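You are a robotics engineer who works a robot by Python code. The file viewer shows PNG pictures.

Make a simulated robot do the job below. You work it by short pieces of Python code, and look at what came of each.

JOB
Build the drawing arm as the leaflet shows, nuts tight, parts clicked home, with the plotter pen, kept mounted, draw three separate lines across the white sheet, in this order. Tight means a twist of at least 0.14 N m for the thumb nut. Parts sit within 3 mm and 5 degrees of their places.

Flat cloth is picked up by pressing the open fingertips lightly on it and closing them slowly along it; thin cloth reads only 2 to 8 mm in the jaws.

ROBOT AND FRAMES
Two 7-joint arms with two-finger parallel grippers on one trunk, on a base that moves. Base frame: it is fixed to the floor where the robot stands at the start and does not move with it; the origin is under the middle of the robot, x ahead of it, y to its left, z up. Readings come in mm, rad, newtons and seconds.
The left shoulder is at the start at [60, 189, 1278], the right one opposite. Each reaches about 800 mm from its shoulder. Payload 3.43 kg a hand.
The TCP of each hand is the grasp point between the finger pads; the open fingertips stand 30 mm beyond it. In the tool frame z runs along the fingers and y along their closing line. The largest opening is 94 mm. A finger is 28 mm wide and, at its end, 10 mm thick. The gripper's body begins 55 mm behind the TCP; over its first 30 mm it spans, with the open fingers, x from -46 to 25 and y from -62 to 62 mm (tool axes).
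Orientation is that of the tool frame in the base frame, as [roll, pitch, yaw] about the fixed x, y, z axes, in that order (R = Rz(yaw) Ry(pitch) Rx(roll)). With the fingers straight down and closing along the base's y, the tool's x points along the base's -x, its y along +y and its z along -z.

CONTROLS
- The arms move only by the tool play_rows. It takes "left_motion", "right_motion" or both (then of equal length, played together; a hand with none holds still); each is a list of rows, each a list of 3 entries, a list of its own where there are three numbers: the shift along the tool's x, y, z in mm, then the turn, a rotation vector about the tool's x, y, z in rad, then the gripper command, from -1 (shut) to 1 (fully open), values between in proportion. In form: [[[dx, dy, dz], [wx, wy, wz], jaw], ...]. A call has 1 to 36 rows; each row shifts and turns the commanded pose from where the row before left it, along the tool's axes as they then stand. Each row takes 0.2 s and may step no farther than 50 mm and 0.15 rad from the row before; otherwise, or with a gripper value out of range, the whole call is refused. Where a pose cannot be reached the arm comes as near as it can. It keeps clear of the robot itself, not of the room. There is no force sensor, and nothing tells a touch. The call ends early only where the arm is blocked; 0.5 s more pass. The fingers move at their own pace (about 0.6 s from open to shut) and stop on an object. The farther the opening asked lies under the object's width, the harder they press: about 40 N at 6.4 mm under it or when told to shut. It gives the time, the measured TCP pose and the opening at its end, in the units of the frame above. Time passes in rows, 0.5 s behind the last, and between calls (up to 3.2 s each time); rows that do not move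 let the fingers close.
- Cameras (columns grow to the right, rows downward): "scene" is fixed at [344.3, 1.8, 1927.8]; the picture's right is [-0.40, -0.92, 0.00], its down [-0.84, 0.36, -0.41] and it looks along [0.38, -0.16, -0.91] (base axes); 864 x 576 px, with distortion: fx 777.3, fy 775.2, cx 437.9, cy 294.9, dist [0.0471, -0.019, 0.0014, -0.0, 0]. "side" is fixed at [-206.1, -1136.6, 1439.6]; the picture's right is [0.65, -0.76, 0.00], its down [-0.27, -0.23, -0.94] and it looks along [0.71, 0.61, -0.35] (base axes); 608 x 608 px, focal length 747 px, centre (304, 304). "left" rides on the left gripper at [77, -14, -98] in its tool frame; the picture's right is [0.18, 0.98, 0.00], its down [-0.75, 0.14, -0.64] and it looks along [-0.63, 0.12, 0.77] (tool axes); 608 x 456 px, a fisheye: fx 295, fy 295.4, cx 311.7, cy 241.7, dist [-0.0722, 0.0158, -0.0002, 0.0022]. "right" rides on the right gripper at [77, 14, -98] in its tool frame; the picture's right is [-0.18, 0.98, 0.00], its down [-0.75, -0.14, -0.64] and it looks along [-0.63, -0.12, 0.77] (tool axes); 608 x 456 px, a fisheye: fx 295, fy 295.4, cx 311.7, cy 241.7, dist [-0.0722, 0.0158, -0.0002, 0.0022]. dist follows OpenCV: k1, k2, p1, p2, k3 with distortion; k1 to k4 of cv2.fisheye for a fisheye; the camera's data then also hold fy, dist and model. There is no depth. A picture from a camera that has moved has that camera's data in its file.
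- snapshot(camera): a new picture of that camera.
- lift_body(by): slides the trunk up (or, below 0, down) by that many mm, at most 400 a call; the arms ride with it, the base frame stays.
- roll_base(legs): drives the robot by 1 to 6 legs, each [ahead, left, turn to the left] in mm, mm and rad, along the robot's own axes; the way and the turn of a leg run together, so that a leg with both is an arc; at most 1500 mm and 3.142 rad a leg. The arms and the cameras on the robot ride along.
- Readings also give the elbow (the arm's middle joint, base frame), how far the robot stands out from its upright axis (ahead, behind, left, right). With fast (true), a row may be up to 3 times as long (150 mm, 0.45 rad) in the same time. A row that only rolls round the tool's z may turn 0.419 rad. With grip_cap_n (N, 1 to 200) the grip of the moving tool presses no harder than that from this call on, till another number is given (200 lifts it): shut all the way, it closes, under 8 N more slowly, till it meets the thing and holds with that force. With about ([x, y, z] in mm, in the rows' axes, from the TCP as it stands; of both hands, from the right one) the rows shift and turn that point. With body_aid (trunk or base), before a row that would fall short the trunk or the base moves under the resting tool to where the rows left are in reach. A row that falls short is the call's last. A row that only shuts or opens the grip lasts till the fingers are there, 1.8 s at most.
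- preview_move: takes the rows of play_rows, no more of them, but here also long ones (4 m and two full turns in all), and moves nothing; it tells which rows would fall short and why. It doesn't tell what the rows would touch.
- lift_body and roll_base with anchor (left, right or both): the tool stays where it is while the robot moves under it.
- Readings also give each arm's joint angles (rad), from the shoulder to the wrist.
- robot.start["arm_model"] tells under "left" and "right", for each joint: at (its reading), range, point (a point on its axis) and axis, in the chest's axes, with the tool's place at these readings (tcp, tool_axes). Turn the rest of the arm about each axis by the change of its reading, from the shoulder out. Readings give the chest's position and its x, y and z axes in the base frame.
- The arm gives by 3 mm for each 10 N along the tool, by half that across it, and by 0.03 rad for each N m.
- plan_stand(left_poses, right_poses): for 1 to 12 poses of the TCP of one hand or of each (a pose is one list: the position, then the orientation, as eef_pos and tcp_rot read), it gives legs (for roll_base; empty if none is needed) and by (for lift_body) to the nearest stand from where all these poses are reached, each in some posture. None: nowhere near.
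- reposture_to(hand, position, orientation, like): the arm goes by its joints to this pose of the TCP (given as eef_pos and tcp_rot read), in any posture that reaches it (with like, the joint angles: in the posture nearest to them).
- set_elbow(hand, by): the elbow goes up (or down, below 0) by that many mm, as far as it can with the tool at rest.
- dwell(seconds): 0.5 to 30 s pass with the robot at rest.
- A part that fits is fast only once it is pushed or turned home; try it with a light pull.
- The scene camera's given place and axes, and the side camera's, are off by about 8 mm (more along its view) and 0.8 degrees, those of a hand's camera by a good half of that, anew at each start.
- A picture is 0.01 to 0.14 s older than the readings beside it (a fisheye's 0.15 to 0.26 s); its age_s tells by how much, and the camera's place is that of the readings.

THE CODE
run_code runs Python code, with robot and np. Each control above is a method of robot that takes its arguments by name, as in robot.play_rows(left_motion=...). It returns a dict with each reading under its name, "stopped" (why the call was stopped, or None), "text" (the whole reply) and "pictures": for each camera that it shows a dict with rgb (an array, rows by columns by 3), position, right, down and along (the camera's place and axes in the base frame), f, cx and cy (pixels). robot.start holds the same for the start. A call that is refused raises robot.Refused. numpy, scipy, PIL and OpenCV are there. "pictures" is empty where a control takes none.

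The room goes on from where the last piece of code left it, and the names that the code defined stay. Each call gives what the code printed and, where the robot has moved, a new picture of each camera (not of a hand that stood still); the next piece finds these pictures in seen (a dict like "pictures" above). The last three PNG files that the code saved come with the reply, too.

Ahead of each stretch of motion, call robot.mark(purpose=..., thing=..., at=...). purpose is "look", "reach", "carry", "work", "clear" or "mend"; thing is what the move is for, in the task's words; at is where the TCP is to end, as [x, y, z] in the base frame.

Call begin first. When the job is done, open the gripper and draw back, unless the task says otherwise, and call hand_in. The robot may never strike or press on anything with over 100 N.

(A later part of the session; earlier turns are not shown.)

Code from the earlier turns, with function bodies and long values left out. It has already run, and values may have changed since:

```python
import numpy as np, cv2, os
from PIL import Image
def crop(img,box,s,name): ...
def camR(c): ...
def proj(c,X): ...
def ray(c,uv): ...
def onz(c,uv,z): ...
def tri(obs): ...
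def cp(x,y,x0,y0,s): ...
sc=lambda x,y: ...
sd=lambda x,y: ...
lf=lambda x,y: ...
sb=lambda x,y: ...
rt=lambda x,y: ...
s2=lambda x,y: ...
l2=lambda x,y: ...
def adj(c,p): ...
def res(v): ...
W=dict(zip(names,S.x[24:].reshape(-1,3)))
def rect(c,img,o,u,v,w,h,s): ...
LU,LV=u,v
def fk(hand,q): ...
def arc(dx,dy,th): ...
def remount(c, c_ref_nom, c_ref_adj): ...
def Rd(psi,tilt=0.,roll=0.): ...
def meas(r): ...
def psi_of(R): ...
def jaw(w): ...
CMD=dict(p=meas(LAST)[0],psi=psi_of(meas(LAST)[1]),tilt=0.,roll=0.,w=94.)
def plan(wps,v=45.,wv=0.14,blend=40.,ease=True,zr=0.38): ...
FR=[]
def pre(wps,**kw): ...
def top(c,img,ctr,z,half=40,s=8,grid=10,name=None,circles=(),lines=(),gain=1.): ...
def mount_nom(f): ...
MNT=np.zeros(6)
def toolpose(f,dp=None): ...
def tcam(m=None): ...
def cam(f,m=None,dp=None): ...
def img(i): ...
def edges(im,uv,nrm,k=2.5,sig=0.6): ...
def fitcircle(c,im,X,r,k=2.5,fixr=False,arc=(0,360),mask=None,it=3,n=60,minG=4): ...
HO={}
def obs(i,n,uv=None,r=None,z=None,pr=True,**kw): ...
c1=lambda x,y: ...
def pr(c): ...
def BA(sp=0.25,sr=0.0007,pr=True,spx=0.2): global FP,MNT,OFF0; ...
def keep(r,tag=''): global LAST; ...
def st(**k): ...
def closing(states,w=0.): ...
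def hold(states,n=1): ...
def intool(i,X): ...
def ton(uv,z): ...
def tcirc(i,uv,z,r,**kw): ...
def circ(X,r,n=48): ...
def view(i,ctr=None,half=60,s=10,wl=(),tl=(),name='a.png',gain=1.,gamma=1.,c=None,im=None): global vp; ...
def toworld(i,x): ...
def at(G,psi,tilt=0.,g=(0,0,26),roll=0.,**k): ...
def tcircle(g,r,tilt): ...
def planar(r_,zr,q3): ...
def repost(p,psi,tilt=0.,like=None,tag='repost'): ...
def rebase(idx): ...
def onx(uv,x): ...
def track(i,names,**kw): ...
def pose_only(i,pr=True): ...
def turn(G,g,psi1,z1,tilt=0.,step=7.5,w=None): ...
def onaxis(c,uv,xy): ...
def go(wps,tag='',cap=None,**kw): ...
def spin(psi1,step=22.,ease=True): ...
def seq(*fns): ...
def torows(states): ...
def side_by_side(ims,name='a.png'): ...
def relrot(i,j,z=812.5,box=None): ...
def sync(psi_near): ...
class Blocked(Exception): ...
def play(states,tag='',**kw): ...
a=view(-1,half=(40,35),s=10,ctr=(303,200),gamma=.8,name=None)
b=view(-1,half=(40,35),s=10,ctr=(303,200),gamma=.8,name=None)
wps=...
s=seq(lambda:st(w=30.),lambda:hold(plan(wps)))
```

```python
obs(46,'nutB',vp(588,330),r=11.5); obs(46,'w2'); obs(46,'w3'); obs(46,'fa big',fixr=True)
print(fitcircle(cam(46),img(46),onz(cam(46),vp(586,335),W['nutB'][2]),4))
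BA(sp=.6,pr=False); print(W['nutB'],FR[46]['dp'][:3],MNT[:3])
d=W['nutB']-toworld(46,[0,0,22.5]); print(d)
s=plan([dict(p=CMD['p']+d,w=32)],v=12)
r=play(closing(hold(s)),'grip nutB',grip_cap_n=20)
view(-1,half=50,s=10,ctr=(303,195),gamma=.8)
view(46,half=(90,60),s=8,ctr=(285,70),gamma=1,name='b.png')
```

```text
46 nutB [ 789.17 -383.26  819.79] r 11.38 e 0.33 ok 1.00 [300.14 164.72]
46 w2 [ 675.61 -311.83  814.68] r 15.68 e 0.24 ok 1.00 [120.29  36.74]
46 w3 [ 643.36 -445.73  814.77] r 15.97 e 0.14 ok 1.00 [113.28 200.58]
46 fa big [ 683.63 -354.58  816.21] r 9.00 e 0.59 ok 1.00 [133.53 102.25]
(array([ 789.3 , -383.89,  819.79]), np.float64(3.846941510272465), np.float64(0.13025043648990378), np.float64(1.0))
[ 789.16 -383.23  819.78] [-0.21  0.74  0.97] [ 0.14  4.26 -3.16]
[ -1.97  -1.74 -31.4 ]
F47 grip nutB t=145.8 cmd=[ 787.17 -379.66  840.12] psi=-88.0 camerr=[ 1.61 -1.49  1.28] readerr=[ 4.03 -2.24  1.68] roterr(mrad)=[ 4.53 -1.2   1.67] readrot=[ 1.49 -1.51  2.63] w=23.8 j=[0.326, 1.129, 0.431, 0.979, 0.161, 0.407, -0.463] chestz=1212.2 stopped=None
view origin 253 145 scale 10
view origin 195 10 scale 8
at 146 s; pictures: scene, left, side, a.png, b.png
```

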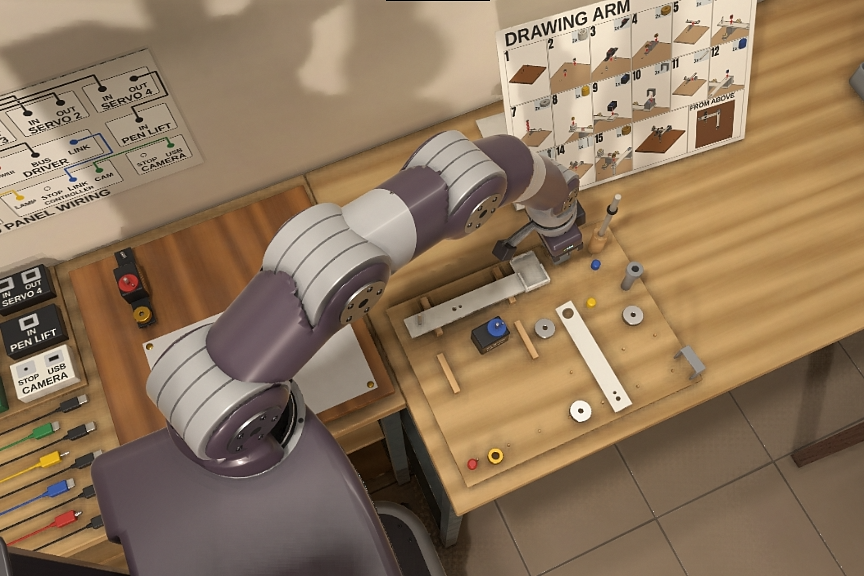

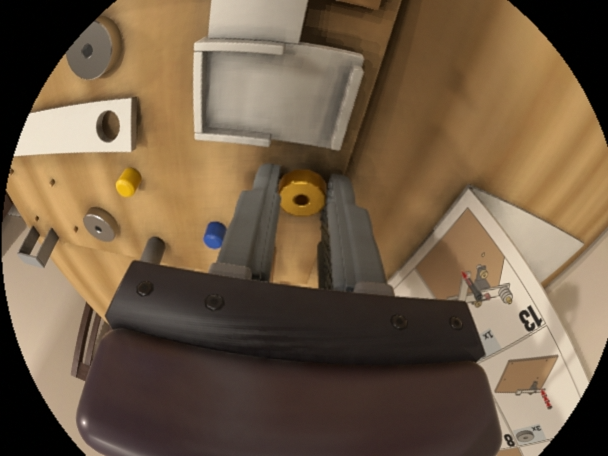

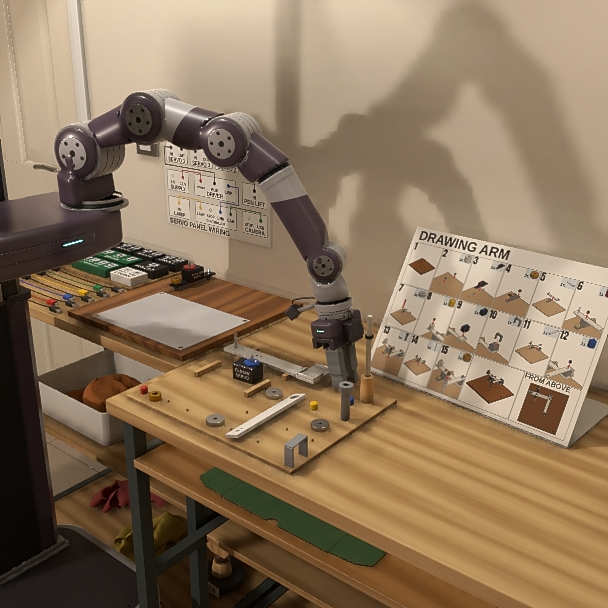

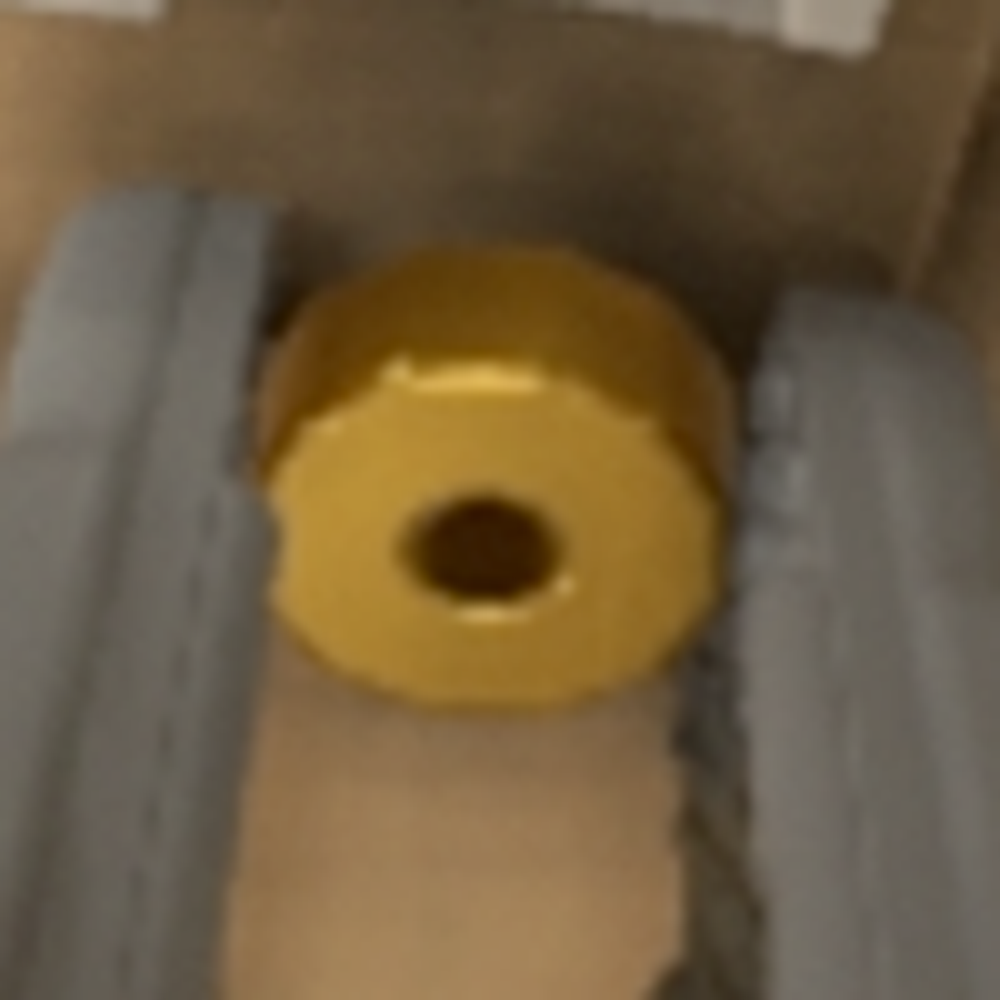

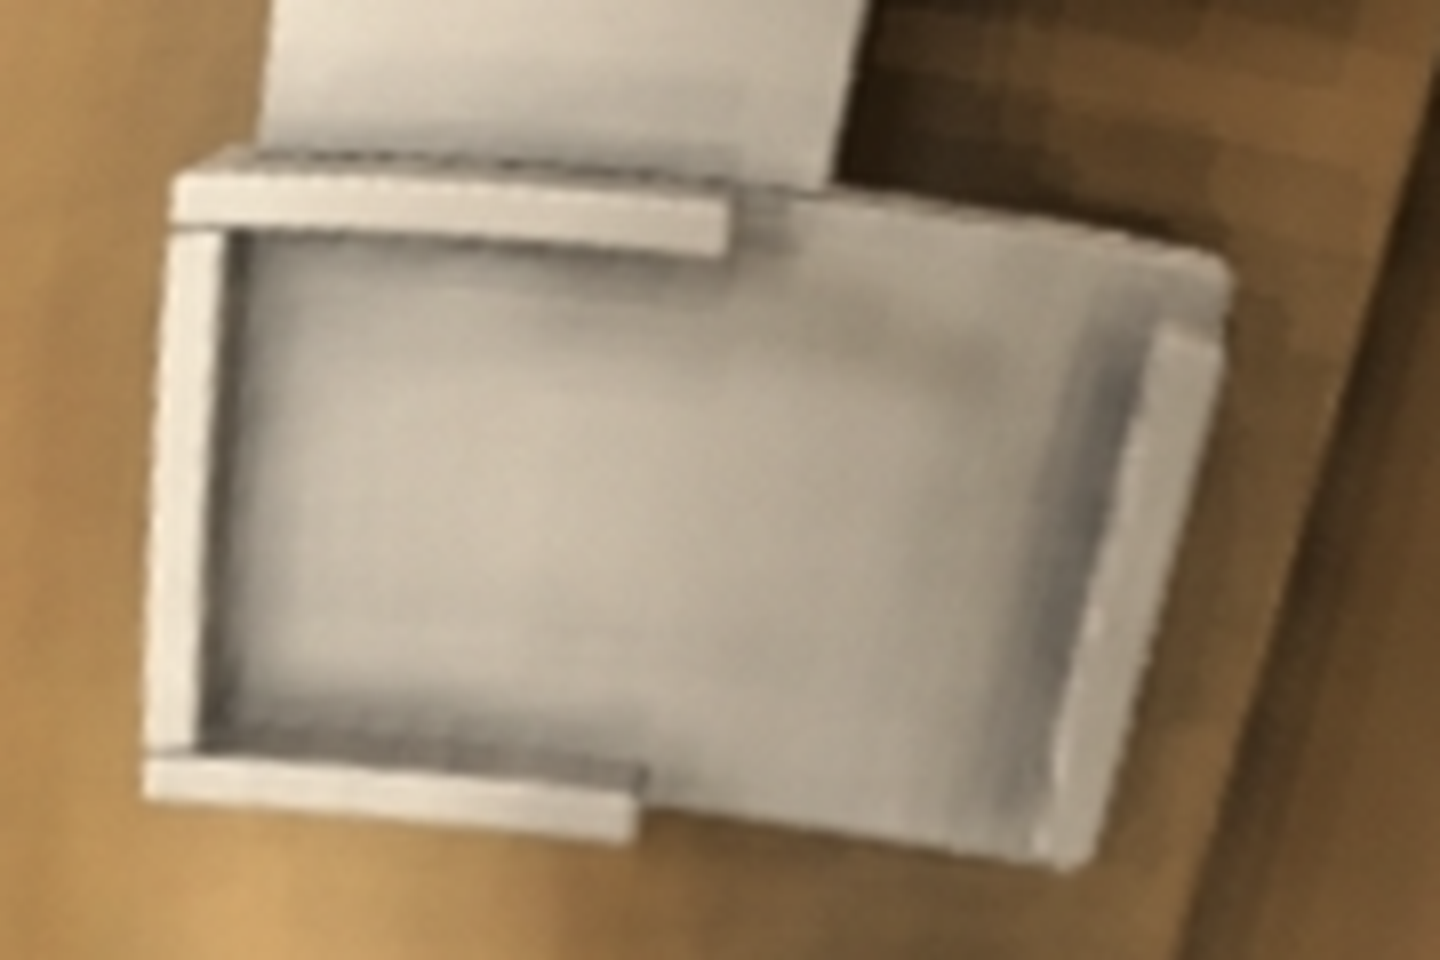

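```python
obs(47,'w2',pr=False); obs(47,'w3',pr=False); pose_only(47)
Xs=fitcircle(cam(47),img(47),onz(cam(47),cp(484,549,253,145,10),W['nutB'][2]),3.9); print(Xs)
gB=intool(47,Xs[0]); gBb=intool(47,Xs[0]-[0,0,13.8]); print(gB,gBb)
robot.mark(purpose='carry',thing='thumb nut',at=[1023,246,869])
wps=[dict(p=CMD['p']+[0,3,75],b=25),dict(p=[950,-50,935],psi=-25,b=150),at([1027.5,240,905],20,12,g=gB,b=20),at([1028.0,248.3,880],24,12,g=gB)]
pre(wps)
r=go(wps,'over studF nut')
view(-1,half=(100,80),s=6,ctr=(303,160),gamma=.8,name='a.png',wl=[circ(W['studF top'],2)])
```

```text
dp [0.02 1.58 0.37] true-cmd [1.63 0.09 1.65] res [ 0.04 -0.06 -0.09  0.08]
(array([ 788.8 , -383.56,  819.78]), np.float64(3.8185852023192273), np.float64(0.12011345713656321), np.float64(1.0))
[ 0.59 -0.17 22.34] [ 3.4  -0.19 35.85]
19 rows
every row is in reach
F48 over studF nut t=150.0 cmd=[1024.21  246.8   901.97] psi=24.0 camerr=[-0.34  0.52  1.2 ] readerr=[-0.81  1.4   1.03] roterr(mrad)=[ 0.71 -0.26  2.92] readrot=[ 1.57 -2.1   3.84] w=23.8 j=[1.841, 0.623, 0.705, 1.457, -0.185, 0.147, 0.304] chestz=1211.0 stopped=None
view origin 203 80 scale 6
at 150 s; pictures: scene, left, side, a.png
```

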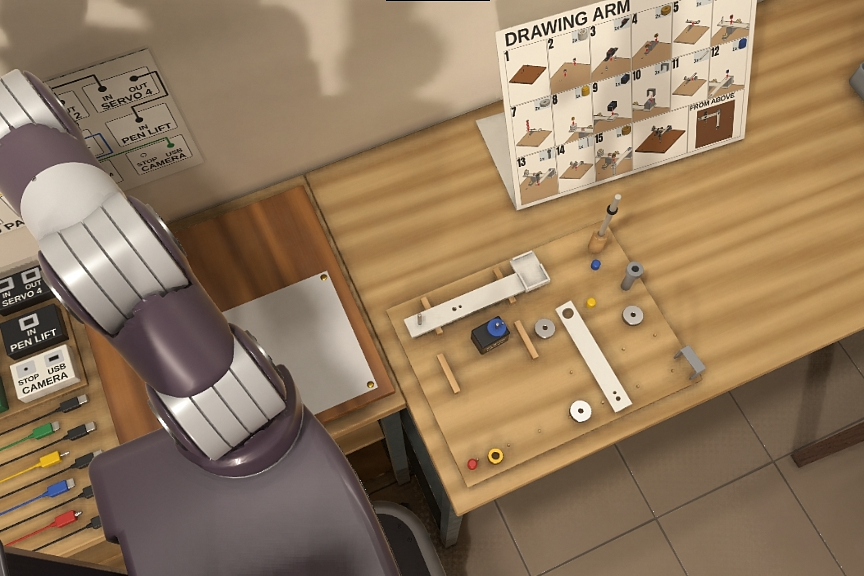

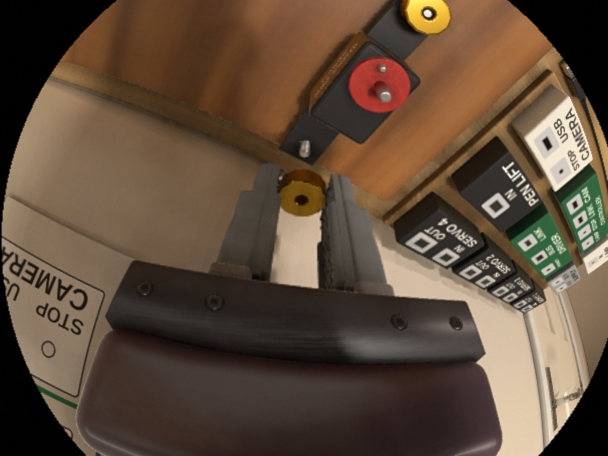

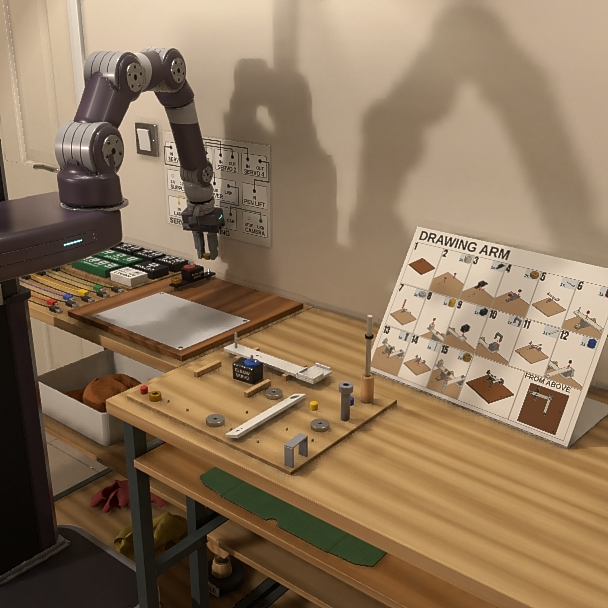

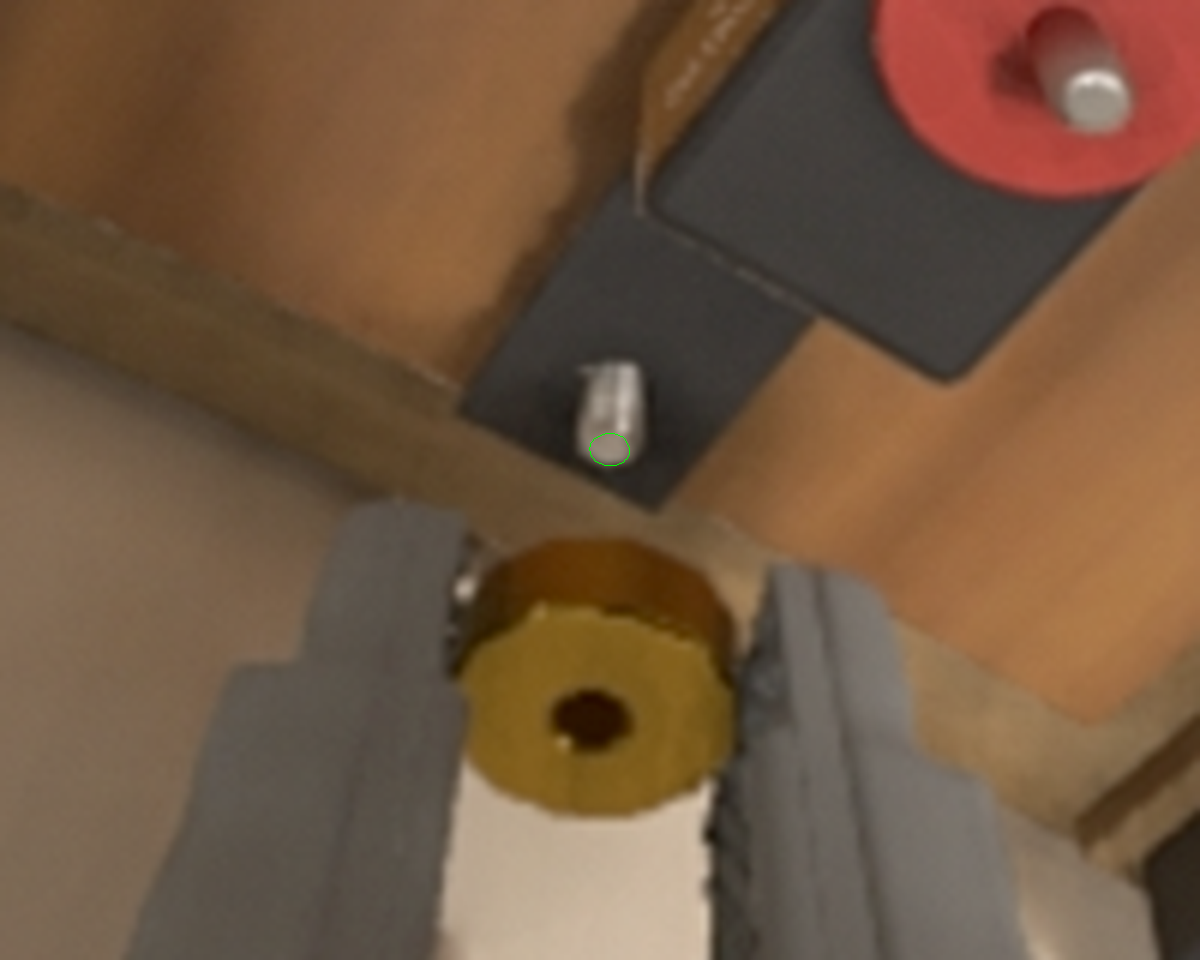

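```python
obs(48,'studF top',k=1.2,fixr=True); obs(48,'studN top',(428.5,14),k=1.2,fixr=True); obs(48,'shorn'); obs(48,'sshaft',vp(1096,101),k=1.2)
BA(sp=.6,pr=False); print(W['studF top'],W['studN top'],W['shorn'],W['sshaft'],FR[48]['dp'][:3])
d=W['studF top']-toworld(48,gBb); print(d, proj(tcam(),gB),vp(591,719))
p=CMD['p']+[d[0],d[1],0]
r=go([dict(p=p+[0,0,d[2]+12]),dict(p=p+[0,0,d[2]-10.5])],'nutB on stud',v=7,blend=3)
view(-1,half=(100,80),s=6,ctr=(303,160),gamma=.8,name='a.png',tl=[tcircle(gB,3.9,12)])
print(toworld(len(FR)-1,gB))
```

```text
48 studF top [1028.17  248.78  841.22] r 2.00 e 0.16 ok 1.00 [304.11 154.24]
48 studN top [917.37 244.39 841.26] r 2.00 e 0.12 ok 1.00 [427.33  13.1 ]
48 shorn [962.53 245.96 863.3 ] r 13.76 e 0.05 ok 1.00 [379.89  85.77]
48 sshaft [962.45 246.   876.07] r 2.30 e 0.15 ok 1.00 [385.36  96.5 ]
[1028.38  249.11  841.3 ] [916.25 245.04 841.19] [962.18 246.6  863.18] [962.14 246.6  876.05] [-0.57 -0.05  1.44]
[  1.23   0.3  -27.53] [[300.71 199.63]] (301.0833333333333, 199.41666666666669)
F49 nutB on stud t=151.7 cmd=[1025.45  247.1   863.94] psi=24.0 camerr=[0.06 0.82 5.37] readerr=[-0.05  1.4   5.16] roterr(mrad)=[ 3.83 -4.91  3.58] readrot=[ 2.15 -6.22  3.59] w=23.8 j=[1.838, 0.717, 0.744, 1.358, -0.25, 0.112, 0.368] chestz=1211.5 stopped=None
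view origin 203 80 scale 6
[1029.4   249.52  847.36]
at 152 s; pictures: scene, left, side, a.png
```

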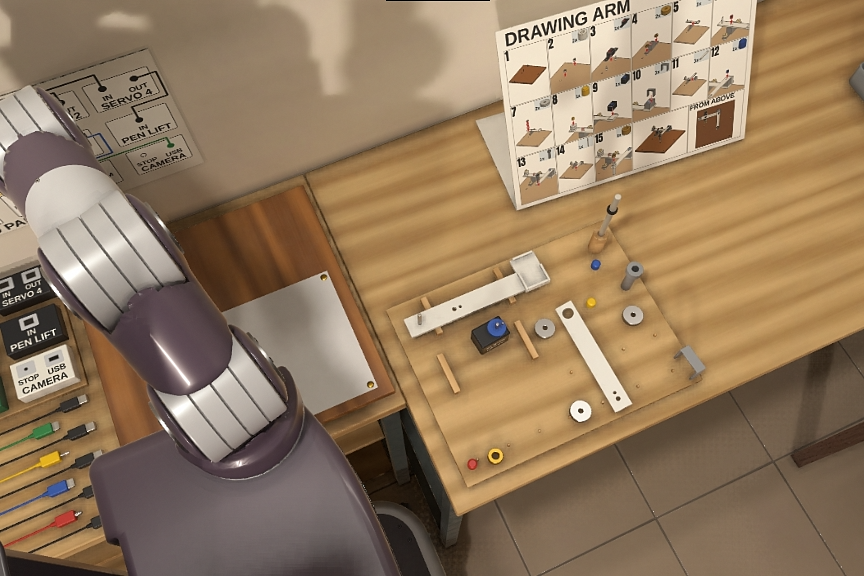

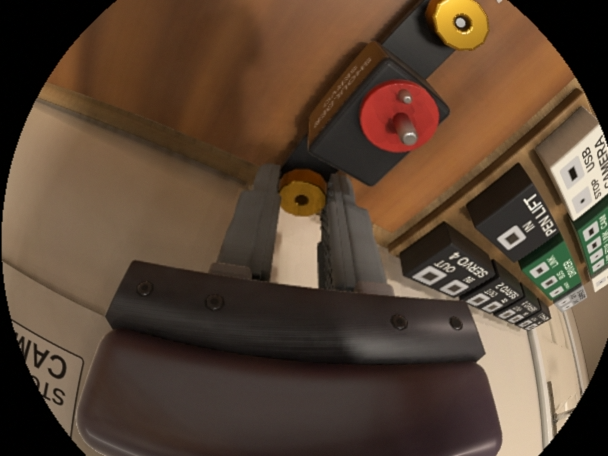

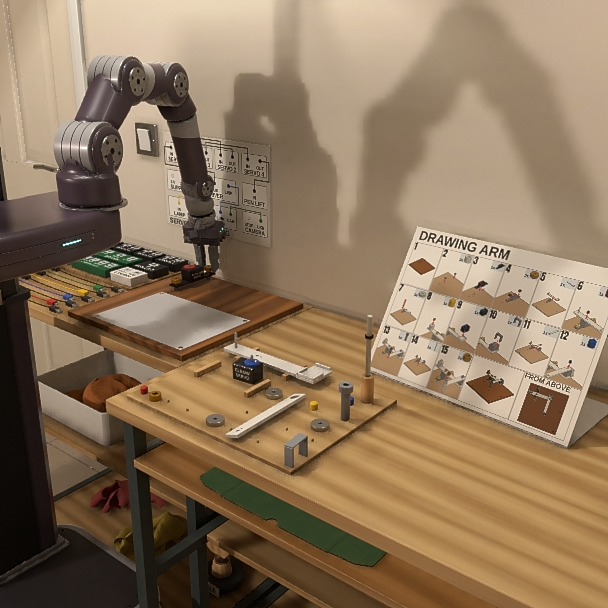

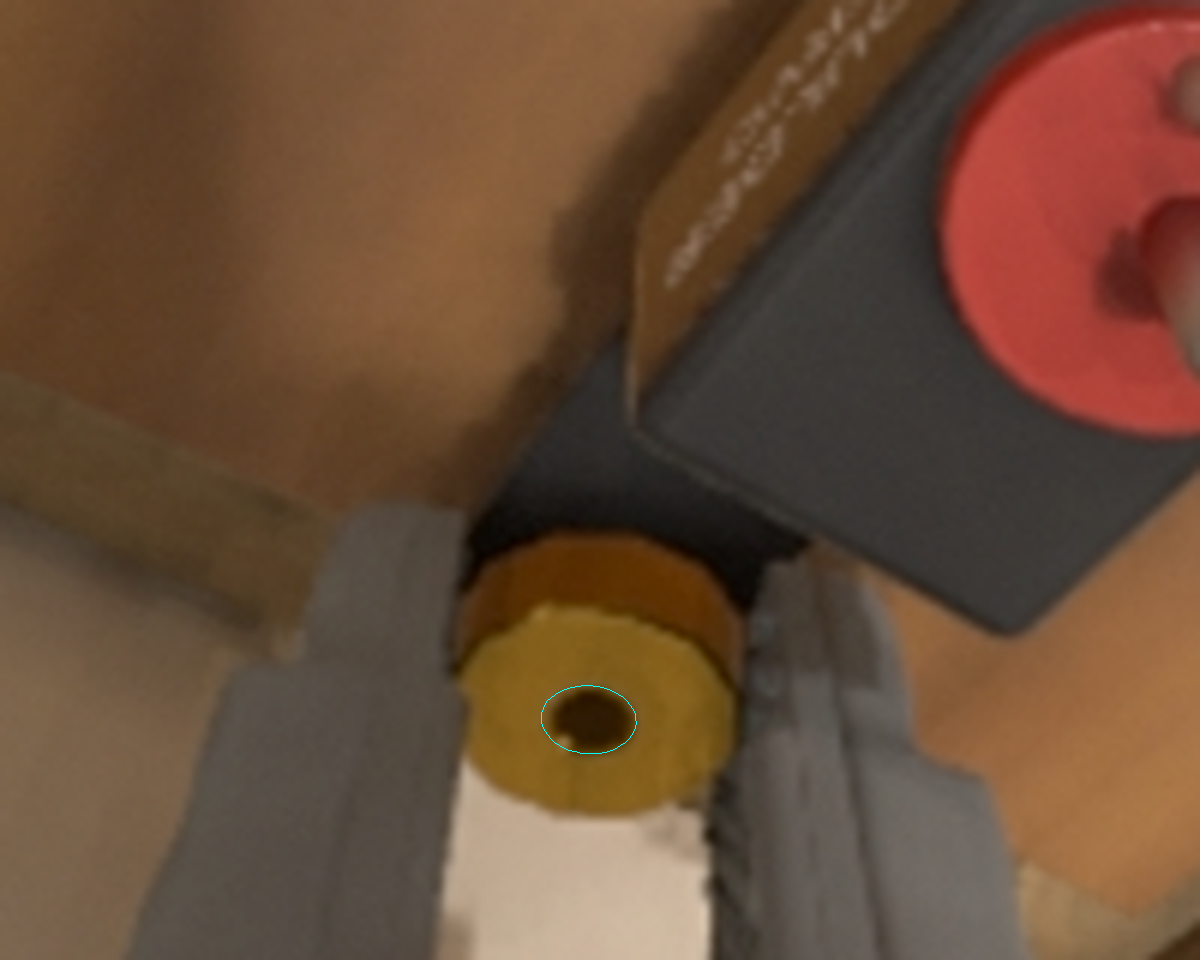

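```python
robot.mark(purpose='work',thing='thumb nut',at=[1023.5,250,865])
GB=CMD['p']+CMD['R']@gB+[-.5,-.2,0]; print(GB)
s=hold(turn(GB,gB,-22,GB[2]+1.3,tilt=12,step=7))
print(robot.preview_move(left_motion=torows(s))['text'])
r=play(s,'nutB 46')
a=view(-1,half=(50,45),s=8,ctr=(303,195),gamma=.8,name=None,tl=[tcircle(gB,3.9,12)])
r=go([dict(dz=5.5)],'pull nutB',v=3)
b=view(-1,half=(50,45),s=8,ctr=(303,195),gamma=.8,name=None,tl=[tcircle(gB,3.9,12)]); side_by_side([a,b])
```

```text
[1028.73  248.4   841.97]
every row is in reach
F50 nutB 46 t=153.7 cmd=[1025.03  250.08  865.24] psi=-22.0 camerr=[0.29 0.18 3.65] readerr=[ 1.27 -0.08  4.36] roterr(mrad)=[-3.45  1.08  3.56] readrot=[-0.37  0.62  3.26] w=23.8 j=[1.929, 0.62, 0.998, 1.084, 0.48, 0.325, -1.215] chestz=1211.3 stopped=None
view origin 253 150 scale 8
F51 pull nutB t=154.8 cmd=[1025.03  250.08  870.74] psi=-22.0 camerr=[-0.16 -0.9  -2.15] readerr=[ 1.37 -0.08 -1.04] roterr(mrad)=[-4.07  7.64  2.21] readrot=[-2.51  5.8   1.43] w=23.8 j=[1.929, 0.618, 0.993, 1.089, 0.469, 0.328, -1.204] chestz=1212.4 stopped=None
view origin 253 150 scale 8
at 155 s; pictures: scene, left, side, a.png
```

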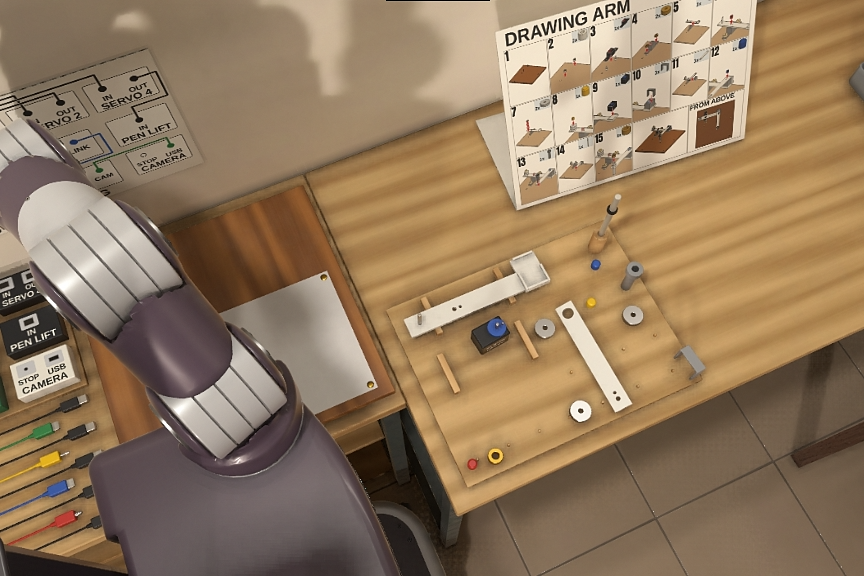

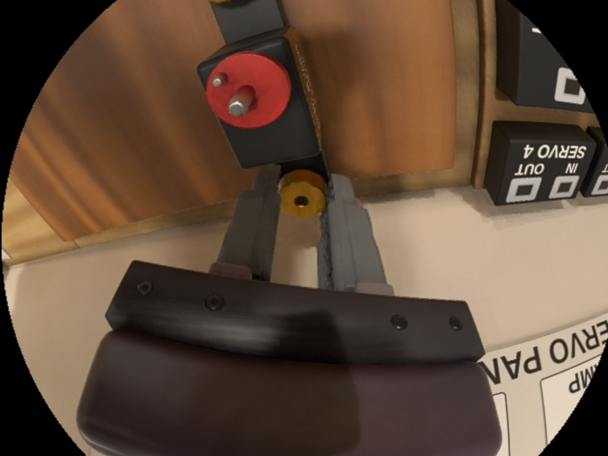

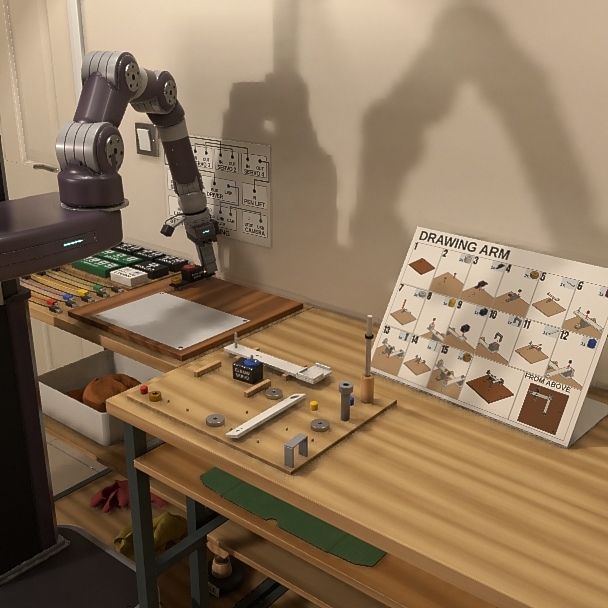

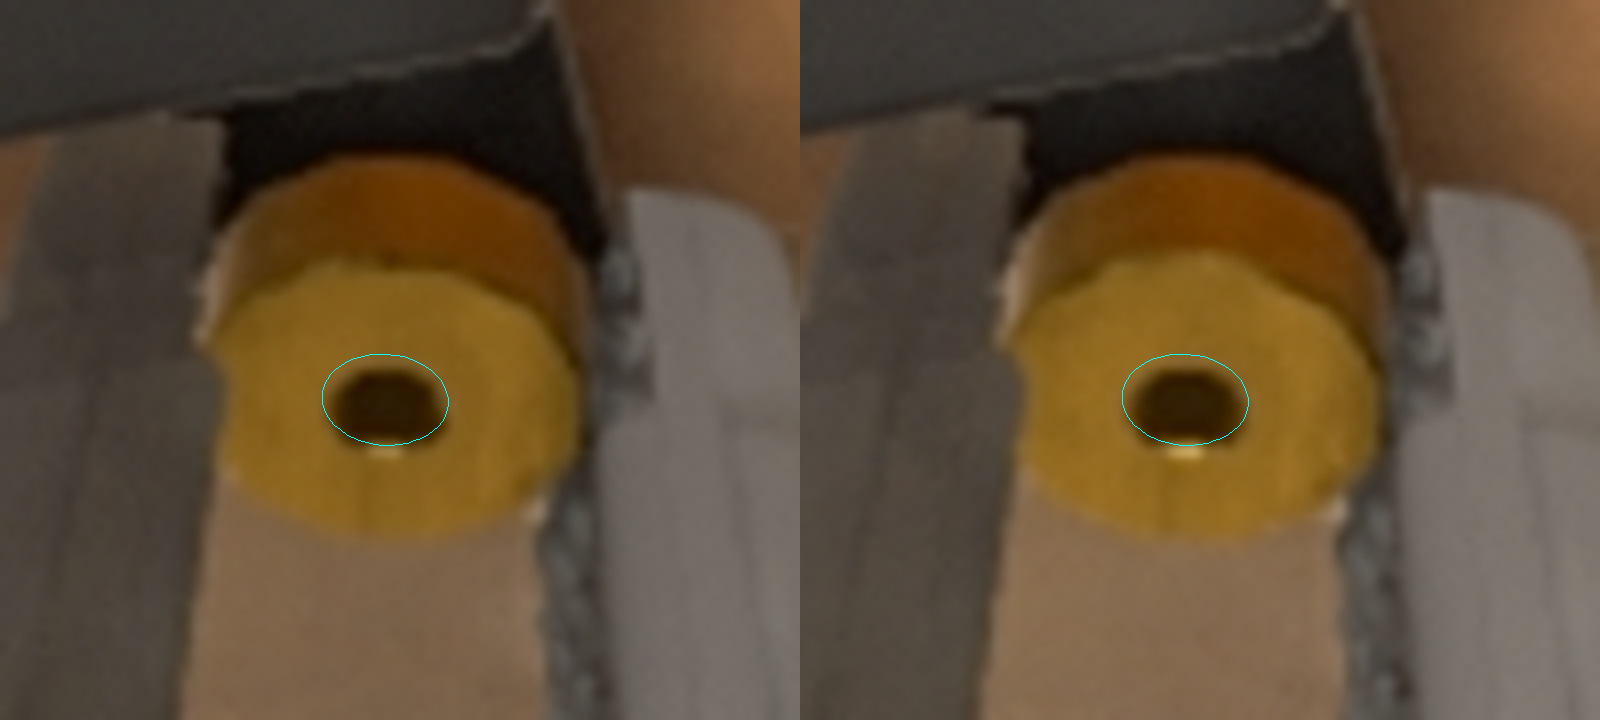

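```python
g0=np.array([0,0,22.3])
def S_(x,y,z,psi=2.2,w=None,tilt=12.,G=None):
    G=GR if G is None else G; a=np.radians(2.2); P_=[G[0]+x*np.cos(a)-y*np.sin(a),G[1]+x*np.sin(a)+y*np.cos(a),z]
    return np.r_[at(P_,psi,tilt,g=g0)['p'],psi,tilt,0,CMD['w'] if w is None else w]
GR=np.array([1028.7,248.5])
s=seq(lambda:st(p=CMD['p']+[0,0,-3]),lambda:st(w=30.5),lambda:[S_(0,0,845,psi=p_) for p_ in (-16,-9,-2,2.2)],lambda:st())
r=play(s,'square over nutB')
i=len(FR)-1
obs(i,'studN top',k=2,fixr=True); obs(i,'shorn'); obs(i,'sshaft',k=1.5); pose_only(i)
Xn=fitcircle(cam(i),img(i),np.r_[W['studF top'][:2],847.1],3.9); print(Xn,intool(i,Xn[0]))
view(-1,half=(70,50),s=8,ctr=(303,195),gamma=.8,tl=[tcircle(g0,3.9,12)])
```

```text
F52 square over nutB t=156.6 cmd=[1024.07  248.32  866.81] psi=2.2 camerr=[ 1.17  0.62 -0.22] readerr=[2.23 0.08 2.19] roterr(mrad)=[-0.73  0.01  2.55] readrot=[0.38 0.46 4.28] w=30.7 j=[1.883, 0.668, 0.85, 1.267, 0.384, 0.166, -0.674] chestz=1212.9 stopped=None
52 studN top [916.08 245.52 841.19] r 2.00 e 0.09 ok 0.27 [361.47 -35.89]
52 shorn [962.63 246.62 863.18] r 13.95 e 0.11 ok 1.00 [332.8   91.19]
52 sshaft [962.68 246.62 876.05] r 2.31 e 0.06 ok 1.00 [334.13 108.05]
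dp [-0.05  0.19 -0.98] true-cmd [ 1.12  0.81 -1.2 ] res [-0.77 -0.07  0.29  0.04  0.37  0.02]
(array([1027.77,  249.04,  847.1 ]), np.float64(3.4445106854508696), np.float64(0.13619718733348038), np.float64(1.0)) [ 1.34 -0.16 18.65]
view origin 233 145 scale 8
at 157 s; pictures: scene, left, side, a.png
```

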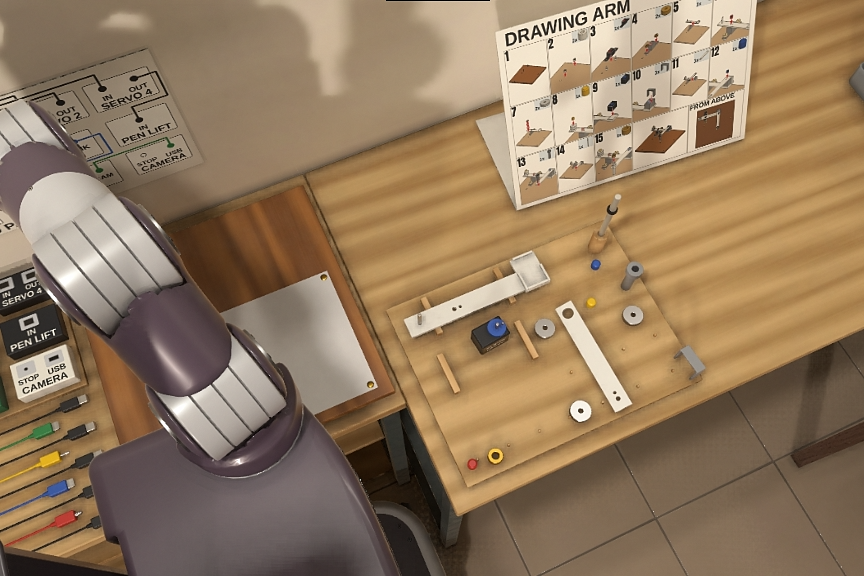

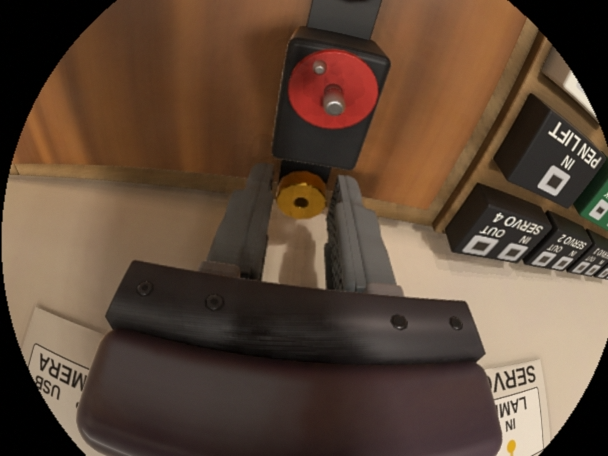

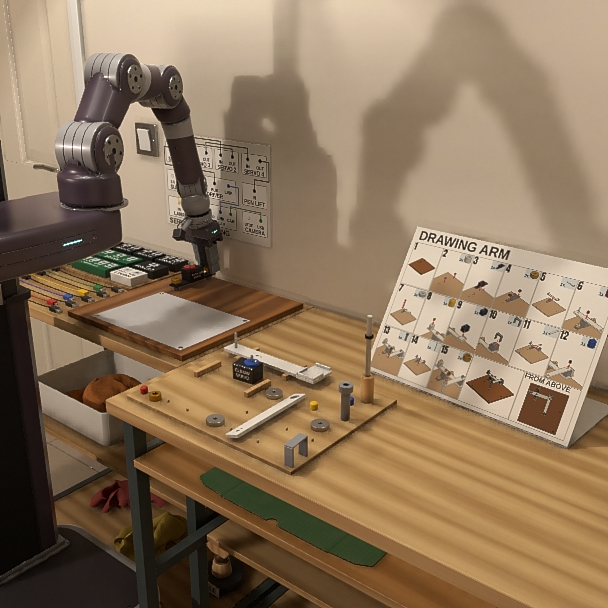

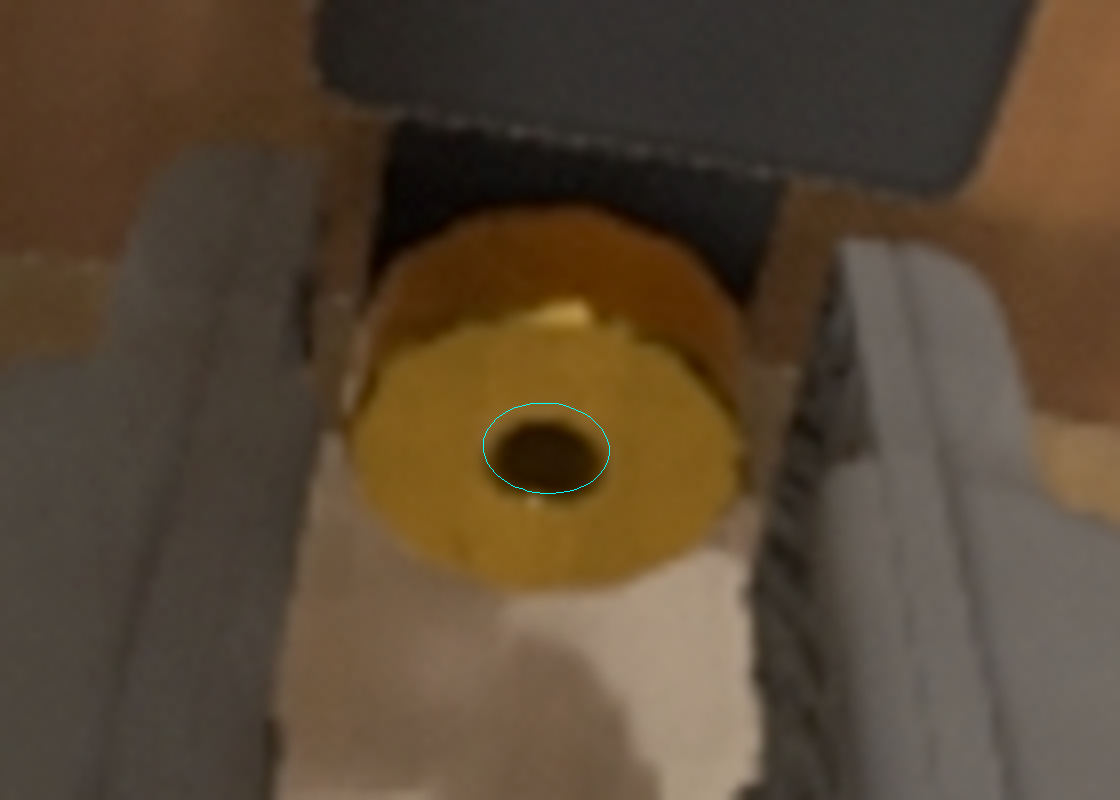

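```python
del HO[52,'studN top']; pose_only(52)
GR=np.array([1027.9,248.35])
def nutphase(i,zt,G=None,show=False):
    "phase of the twelve corners, from the outline on the far side of the top face"
    G=W['studF top'] if G is None else G; c=cam(i)
    X=fitcircle(c,img(i),np.r_[G[:2],zt],11.6,k=2.5,minG=2)[0]
    return top(c,img(i),X,zt,half=17,s=16,grid=0,gain=1.3,lines=[[X+[-15,0,0],X+[15,0,0]],[X+[0,-15,0],X+[0,15,0]]]),X
a,_=nutphase(52,847.1)
s=np.array([S_(0,-5,845),S_(3,-5,845),S_(7,-5,845),S_(10,-5,845),S_(10,-5,845)])
r=play(s,'roll 1')
i=len(FR)-1; obs(i,'shorn'); obs(i,'sshaft',k=1.5); pose_only(i)
b,_=nutphase(i,847.0); side_by_side([a,b])
```

```text
dp [-0.39  0.01 -0.24] true-cmd [ 0.78  0.63 -0.46] res [-0.05  0.1   0.05 -0.09]
F53 roll 1 t=157.7 cmd=[1033.45  243.56  866.81] psi=2.2 camerr=[0.86 1.18 1.1 ] readerr=[0.45 2.94 1.99] roterr(mrad)=[1.14 1.21 4.1 ] readrot=[1.54 0.5  4.53] w=31.0 j=[1.869, 0.703, 0.798, 1.274, 0.335, 0.175, -0.611] chestz=1212.1 stopped=None
53 shorn [963.66 246.03 863.18] r 14.29 e 0.26 ok 0.78 [351.15  71.  ]
53 sshaft [961.68 246.88 876.05] r 1.87 e 0.30 ok 0.52 [360.56  79.42]
dp [-0.95 -0.29  1.72] true-cmd [-0.09  0.88  2.82] res [ 2.52 -2.38 -2.22  2.04]
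at 158 s; pictures: scene, left, side, a.png
```

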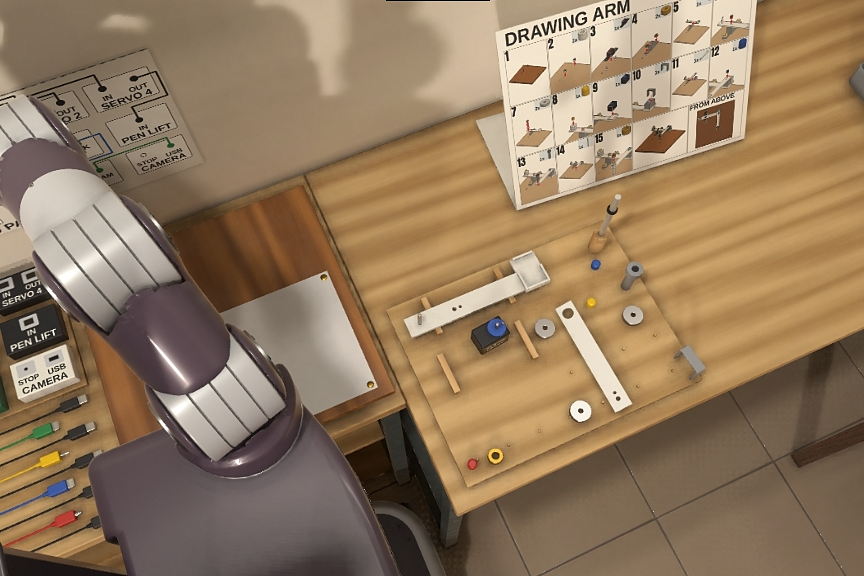

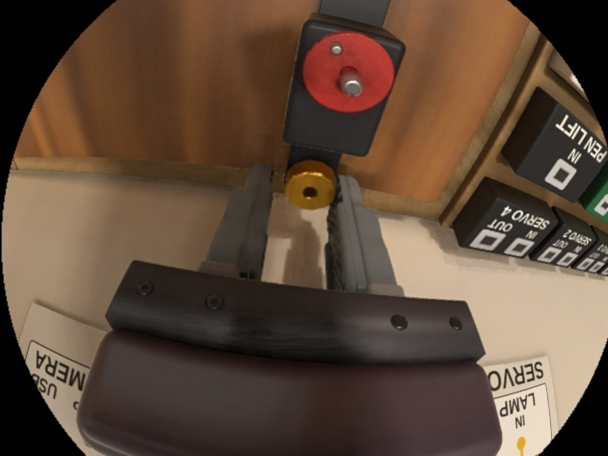

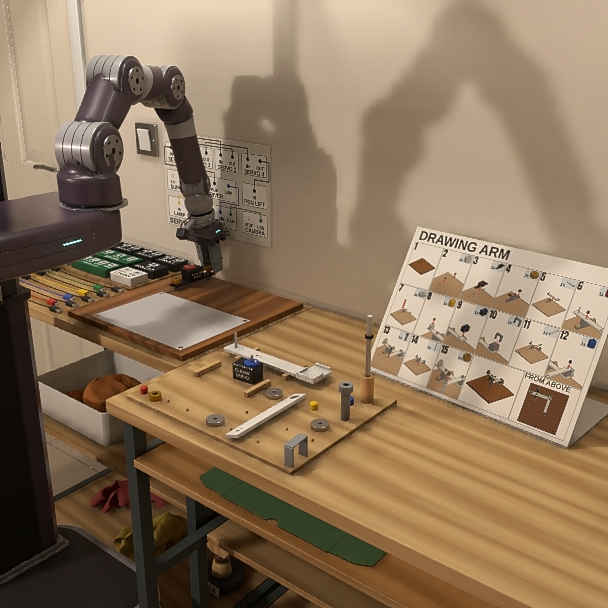

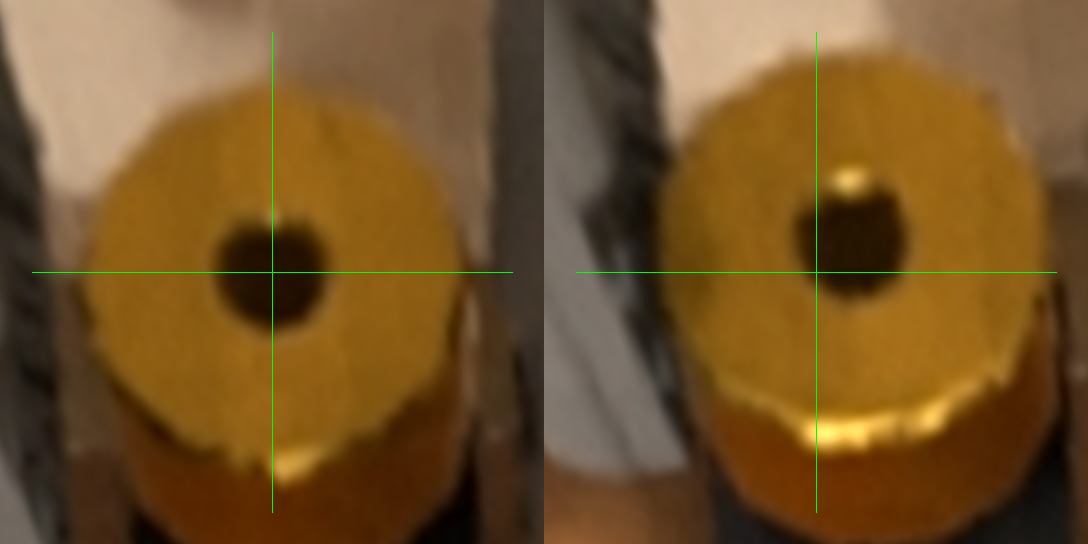

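```python
del HO[53,'shorn'],HO[53,'sshaft']; FR[53].pop('dp')
def settle(tag='settled'): return keep(robot.dwell(seconds=.5),tag)
settle()
i=len(FR)-1; obs(i,'shorn',k=4); obs(i,'sshaft',k=1.5); pose_only(i)
b,X=nutphase(i,847.0); side_by_side([a,b]); print(X,intool(i,X))
view(-1,half=(70,50),s=8,ctr=(303,195),gamma=.8,name='b.png')
```

```text
F54 settled t=158.2 cmd=[1033.45  243.56  866.81] psi=2.2 camerr=[0.92 1.07 1.07] readerr=[0.45 2.84 1.99] roterr(mrad)=[1.39 0.54 3.81] readrot=[1.54 0.5  4.53] w=31.0 j=[1.868, 0.702, 0.799, 1.274, 0.335, 0.173, -0.611] chestz=1212.1 stopped=None
54 shorn [963.36 245.48 863.18] r 14.03 e 0.10 ok 1.00 [350.03  69.7 ]
54 sshaft [962.74 246.19 876.05] r 2.03 e 0.24 ok 0.85 [357.31  82.03]
dp [-0.87  0.71 -0.  ] true-cmd [0.05 1.77 1.07] res [ 1.52 -0.56 -1.32  0.46]
[1028.91  248.36  847.  ] [ 8.68  3.16 19.52]
view origin 233 145 scale 8
at 158 s; pictures: scene, side, a.png, b.png
```

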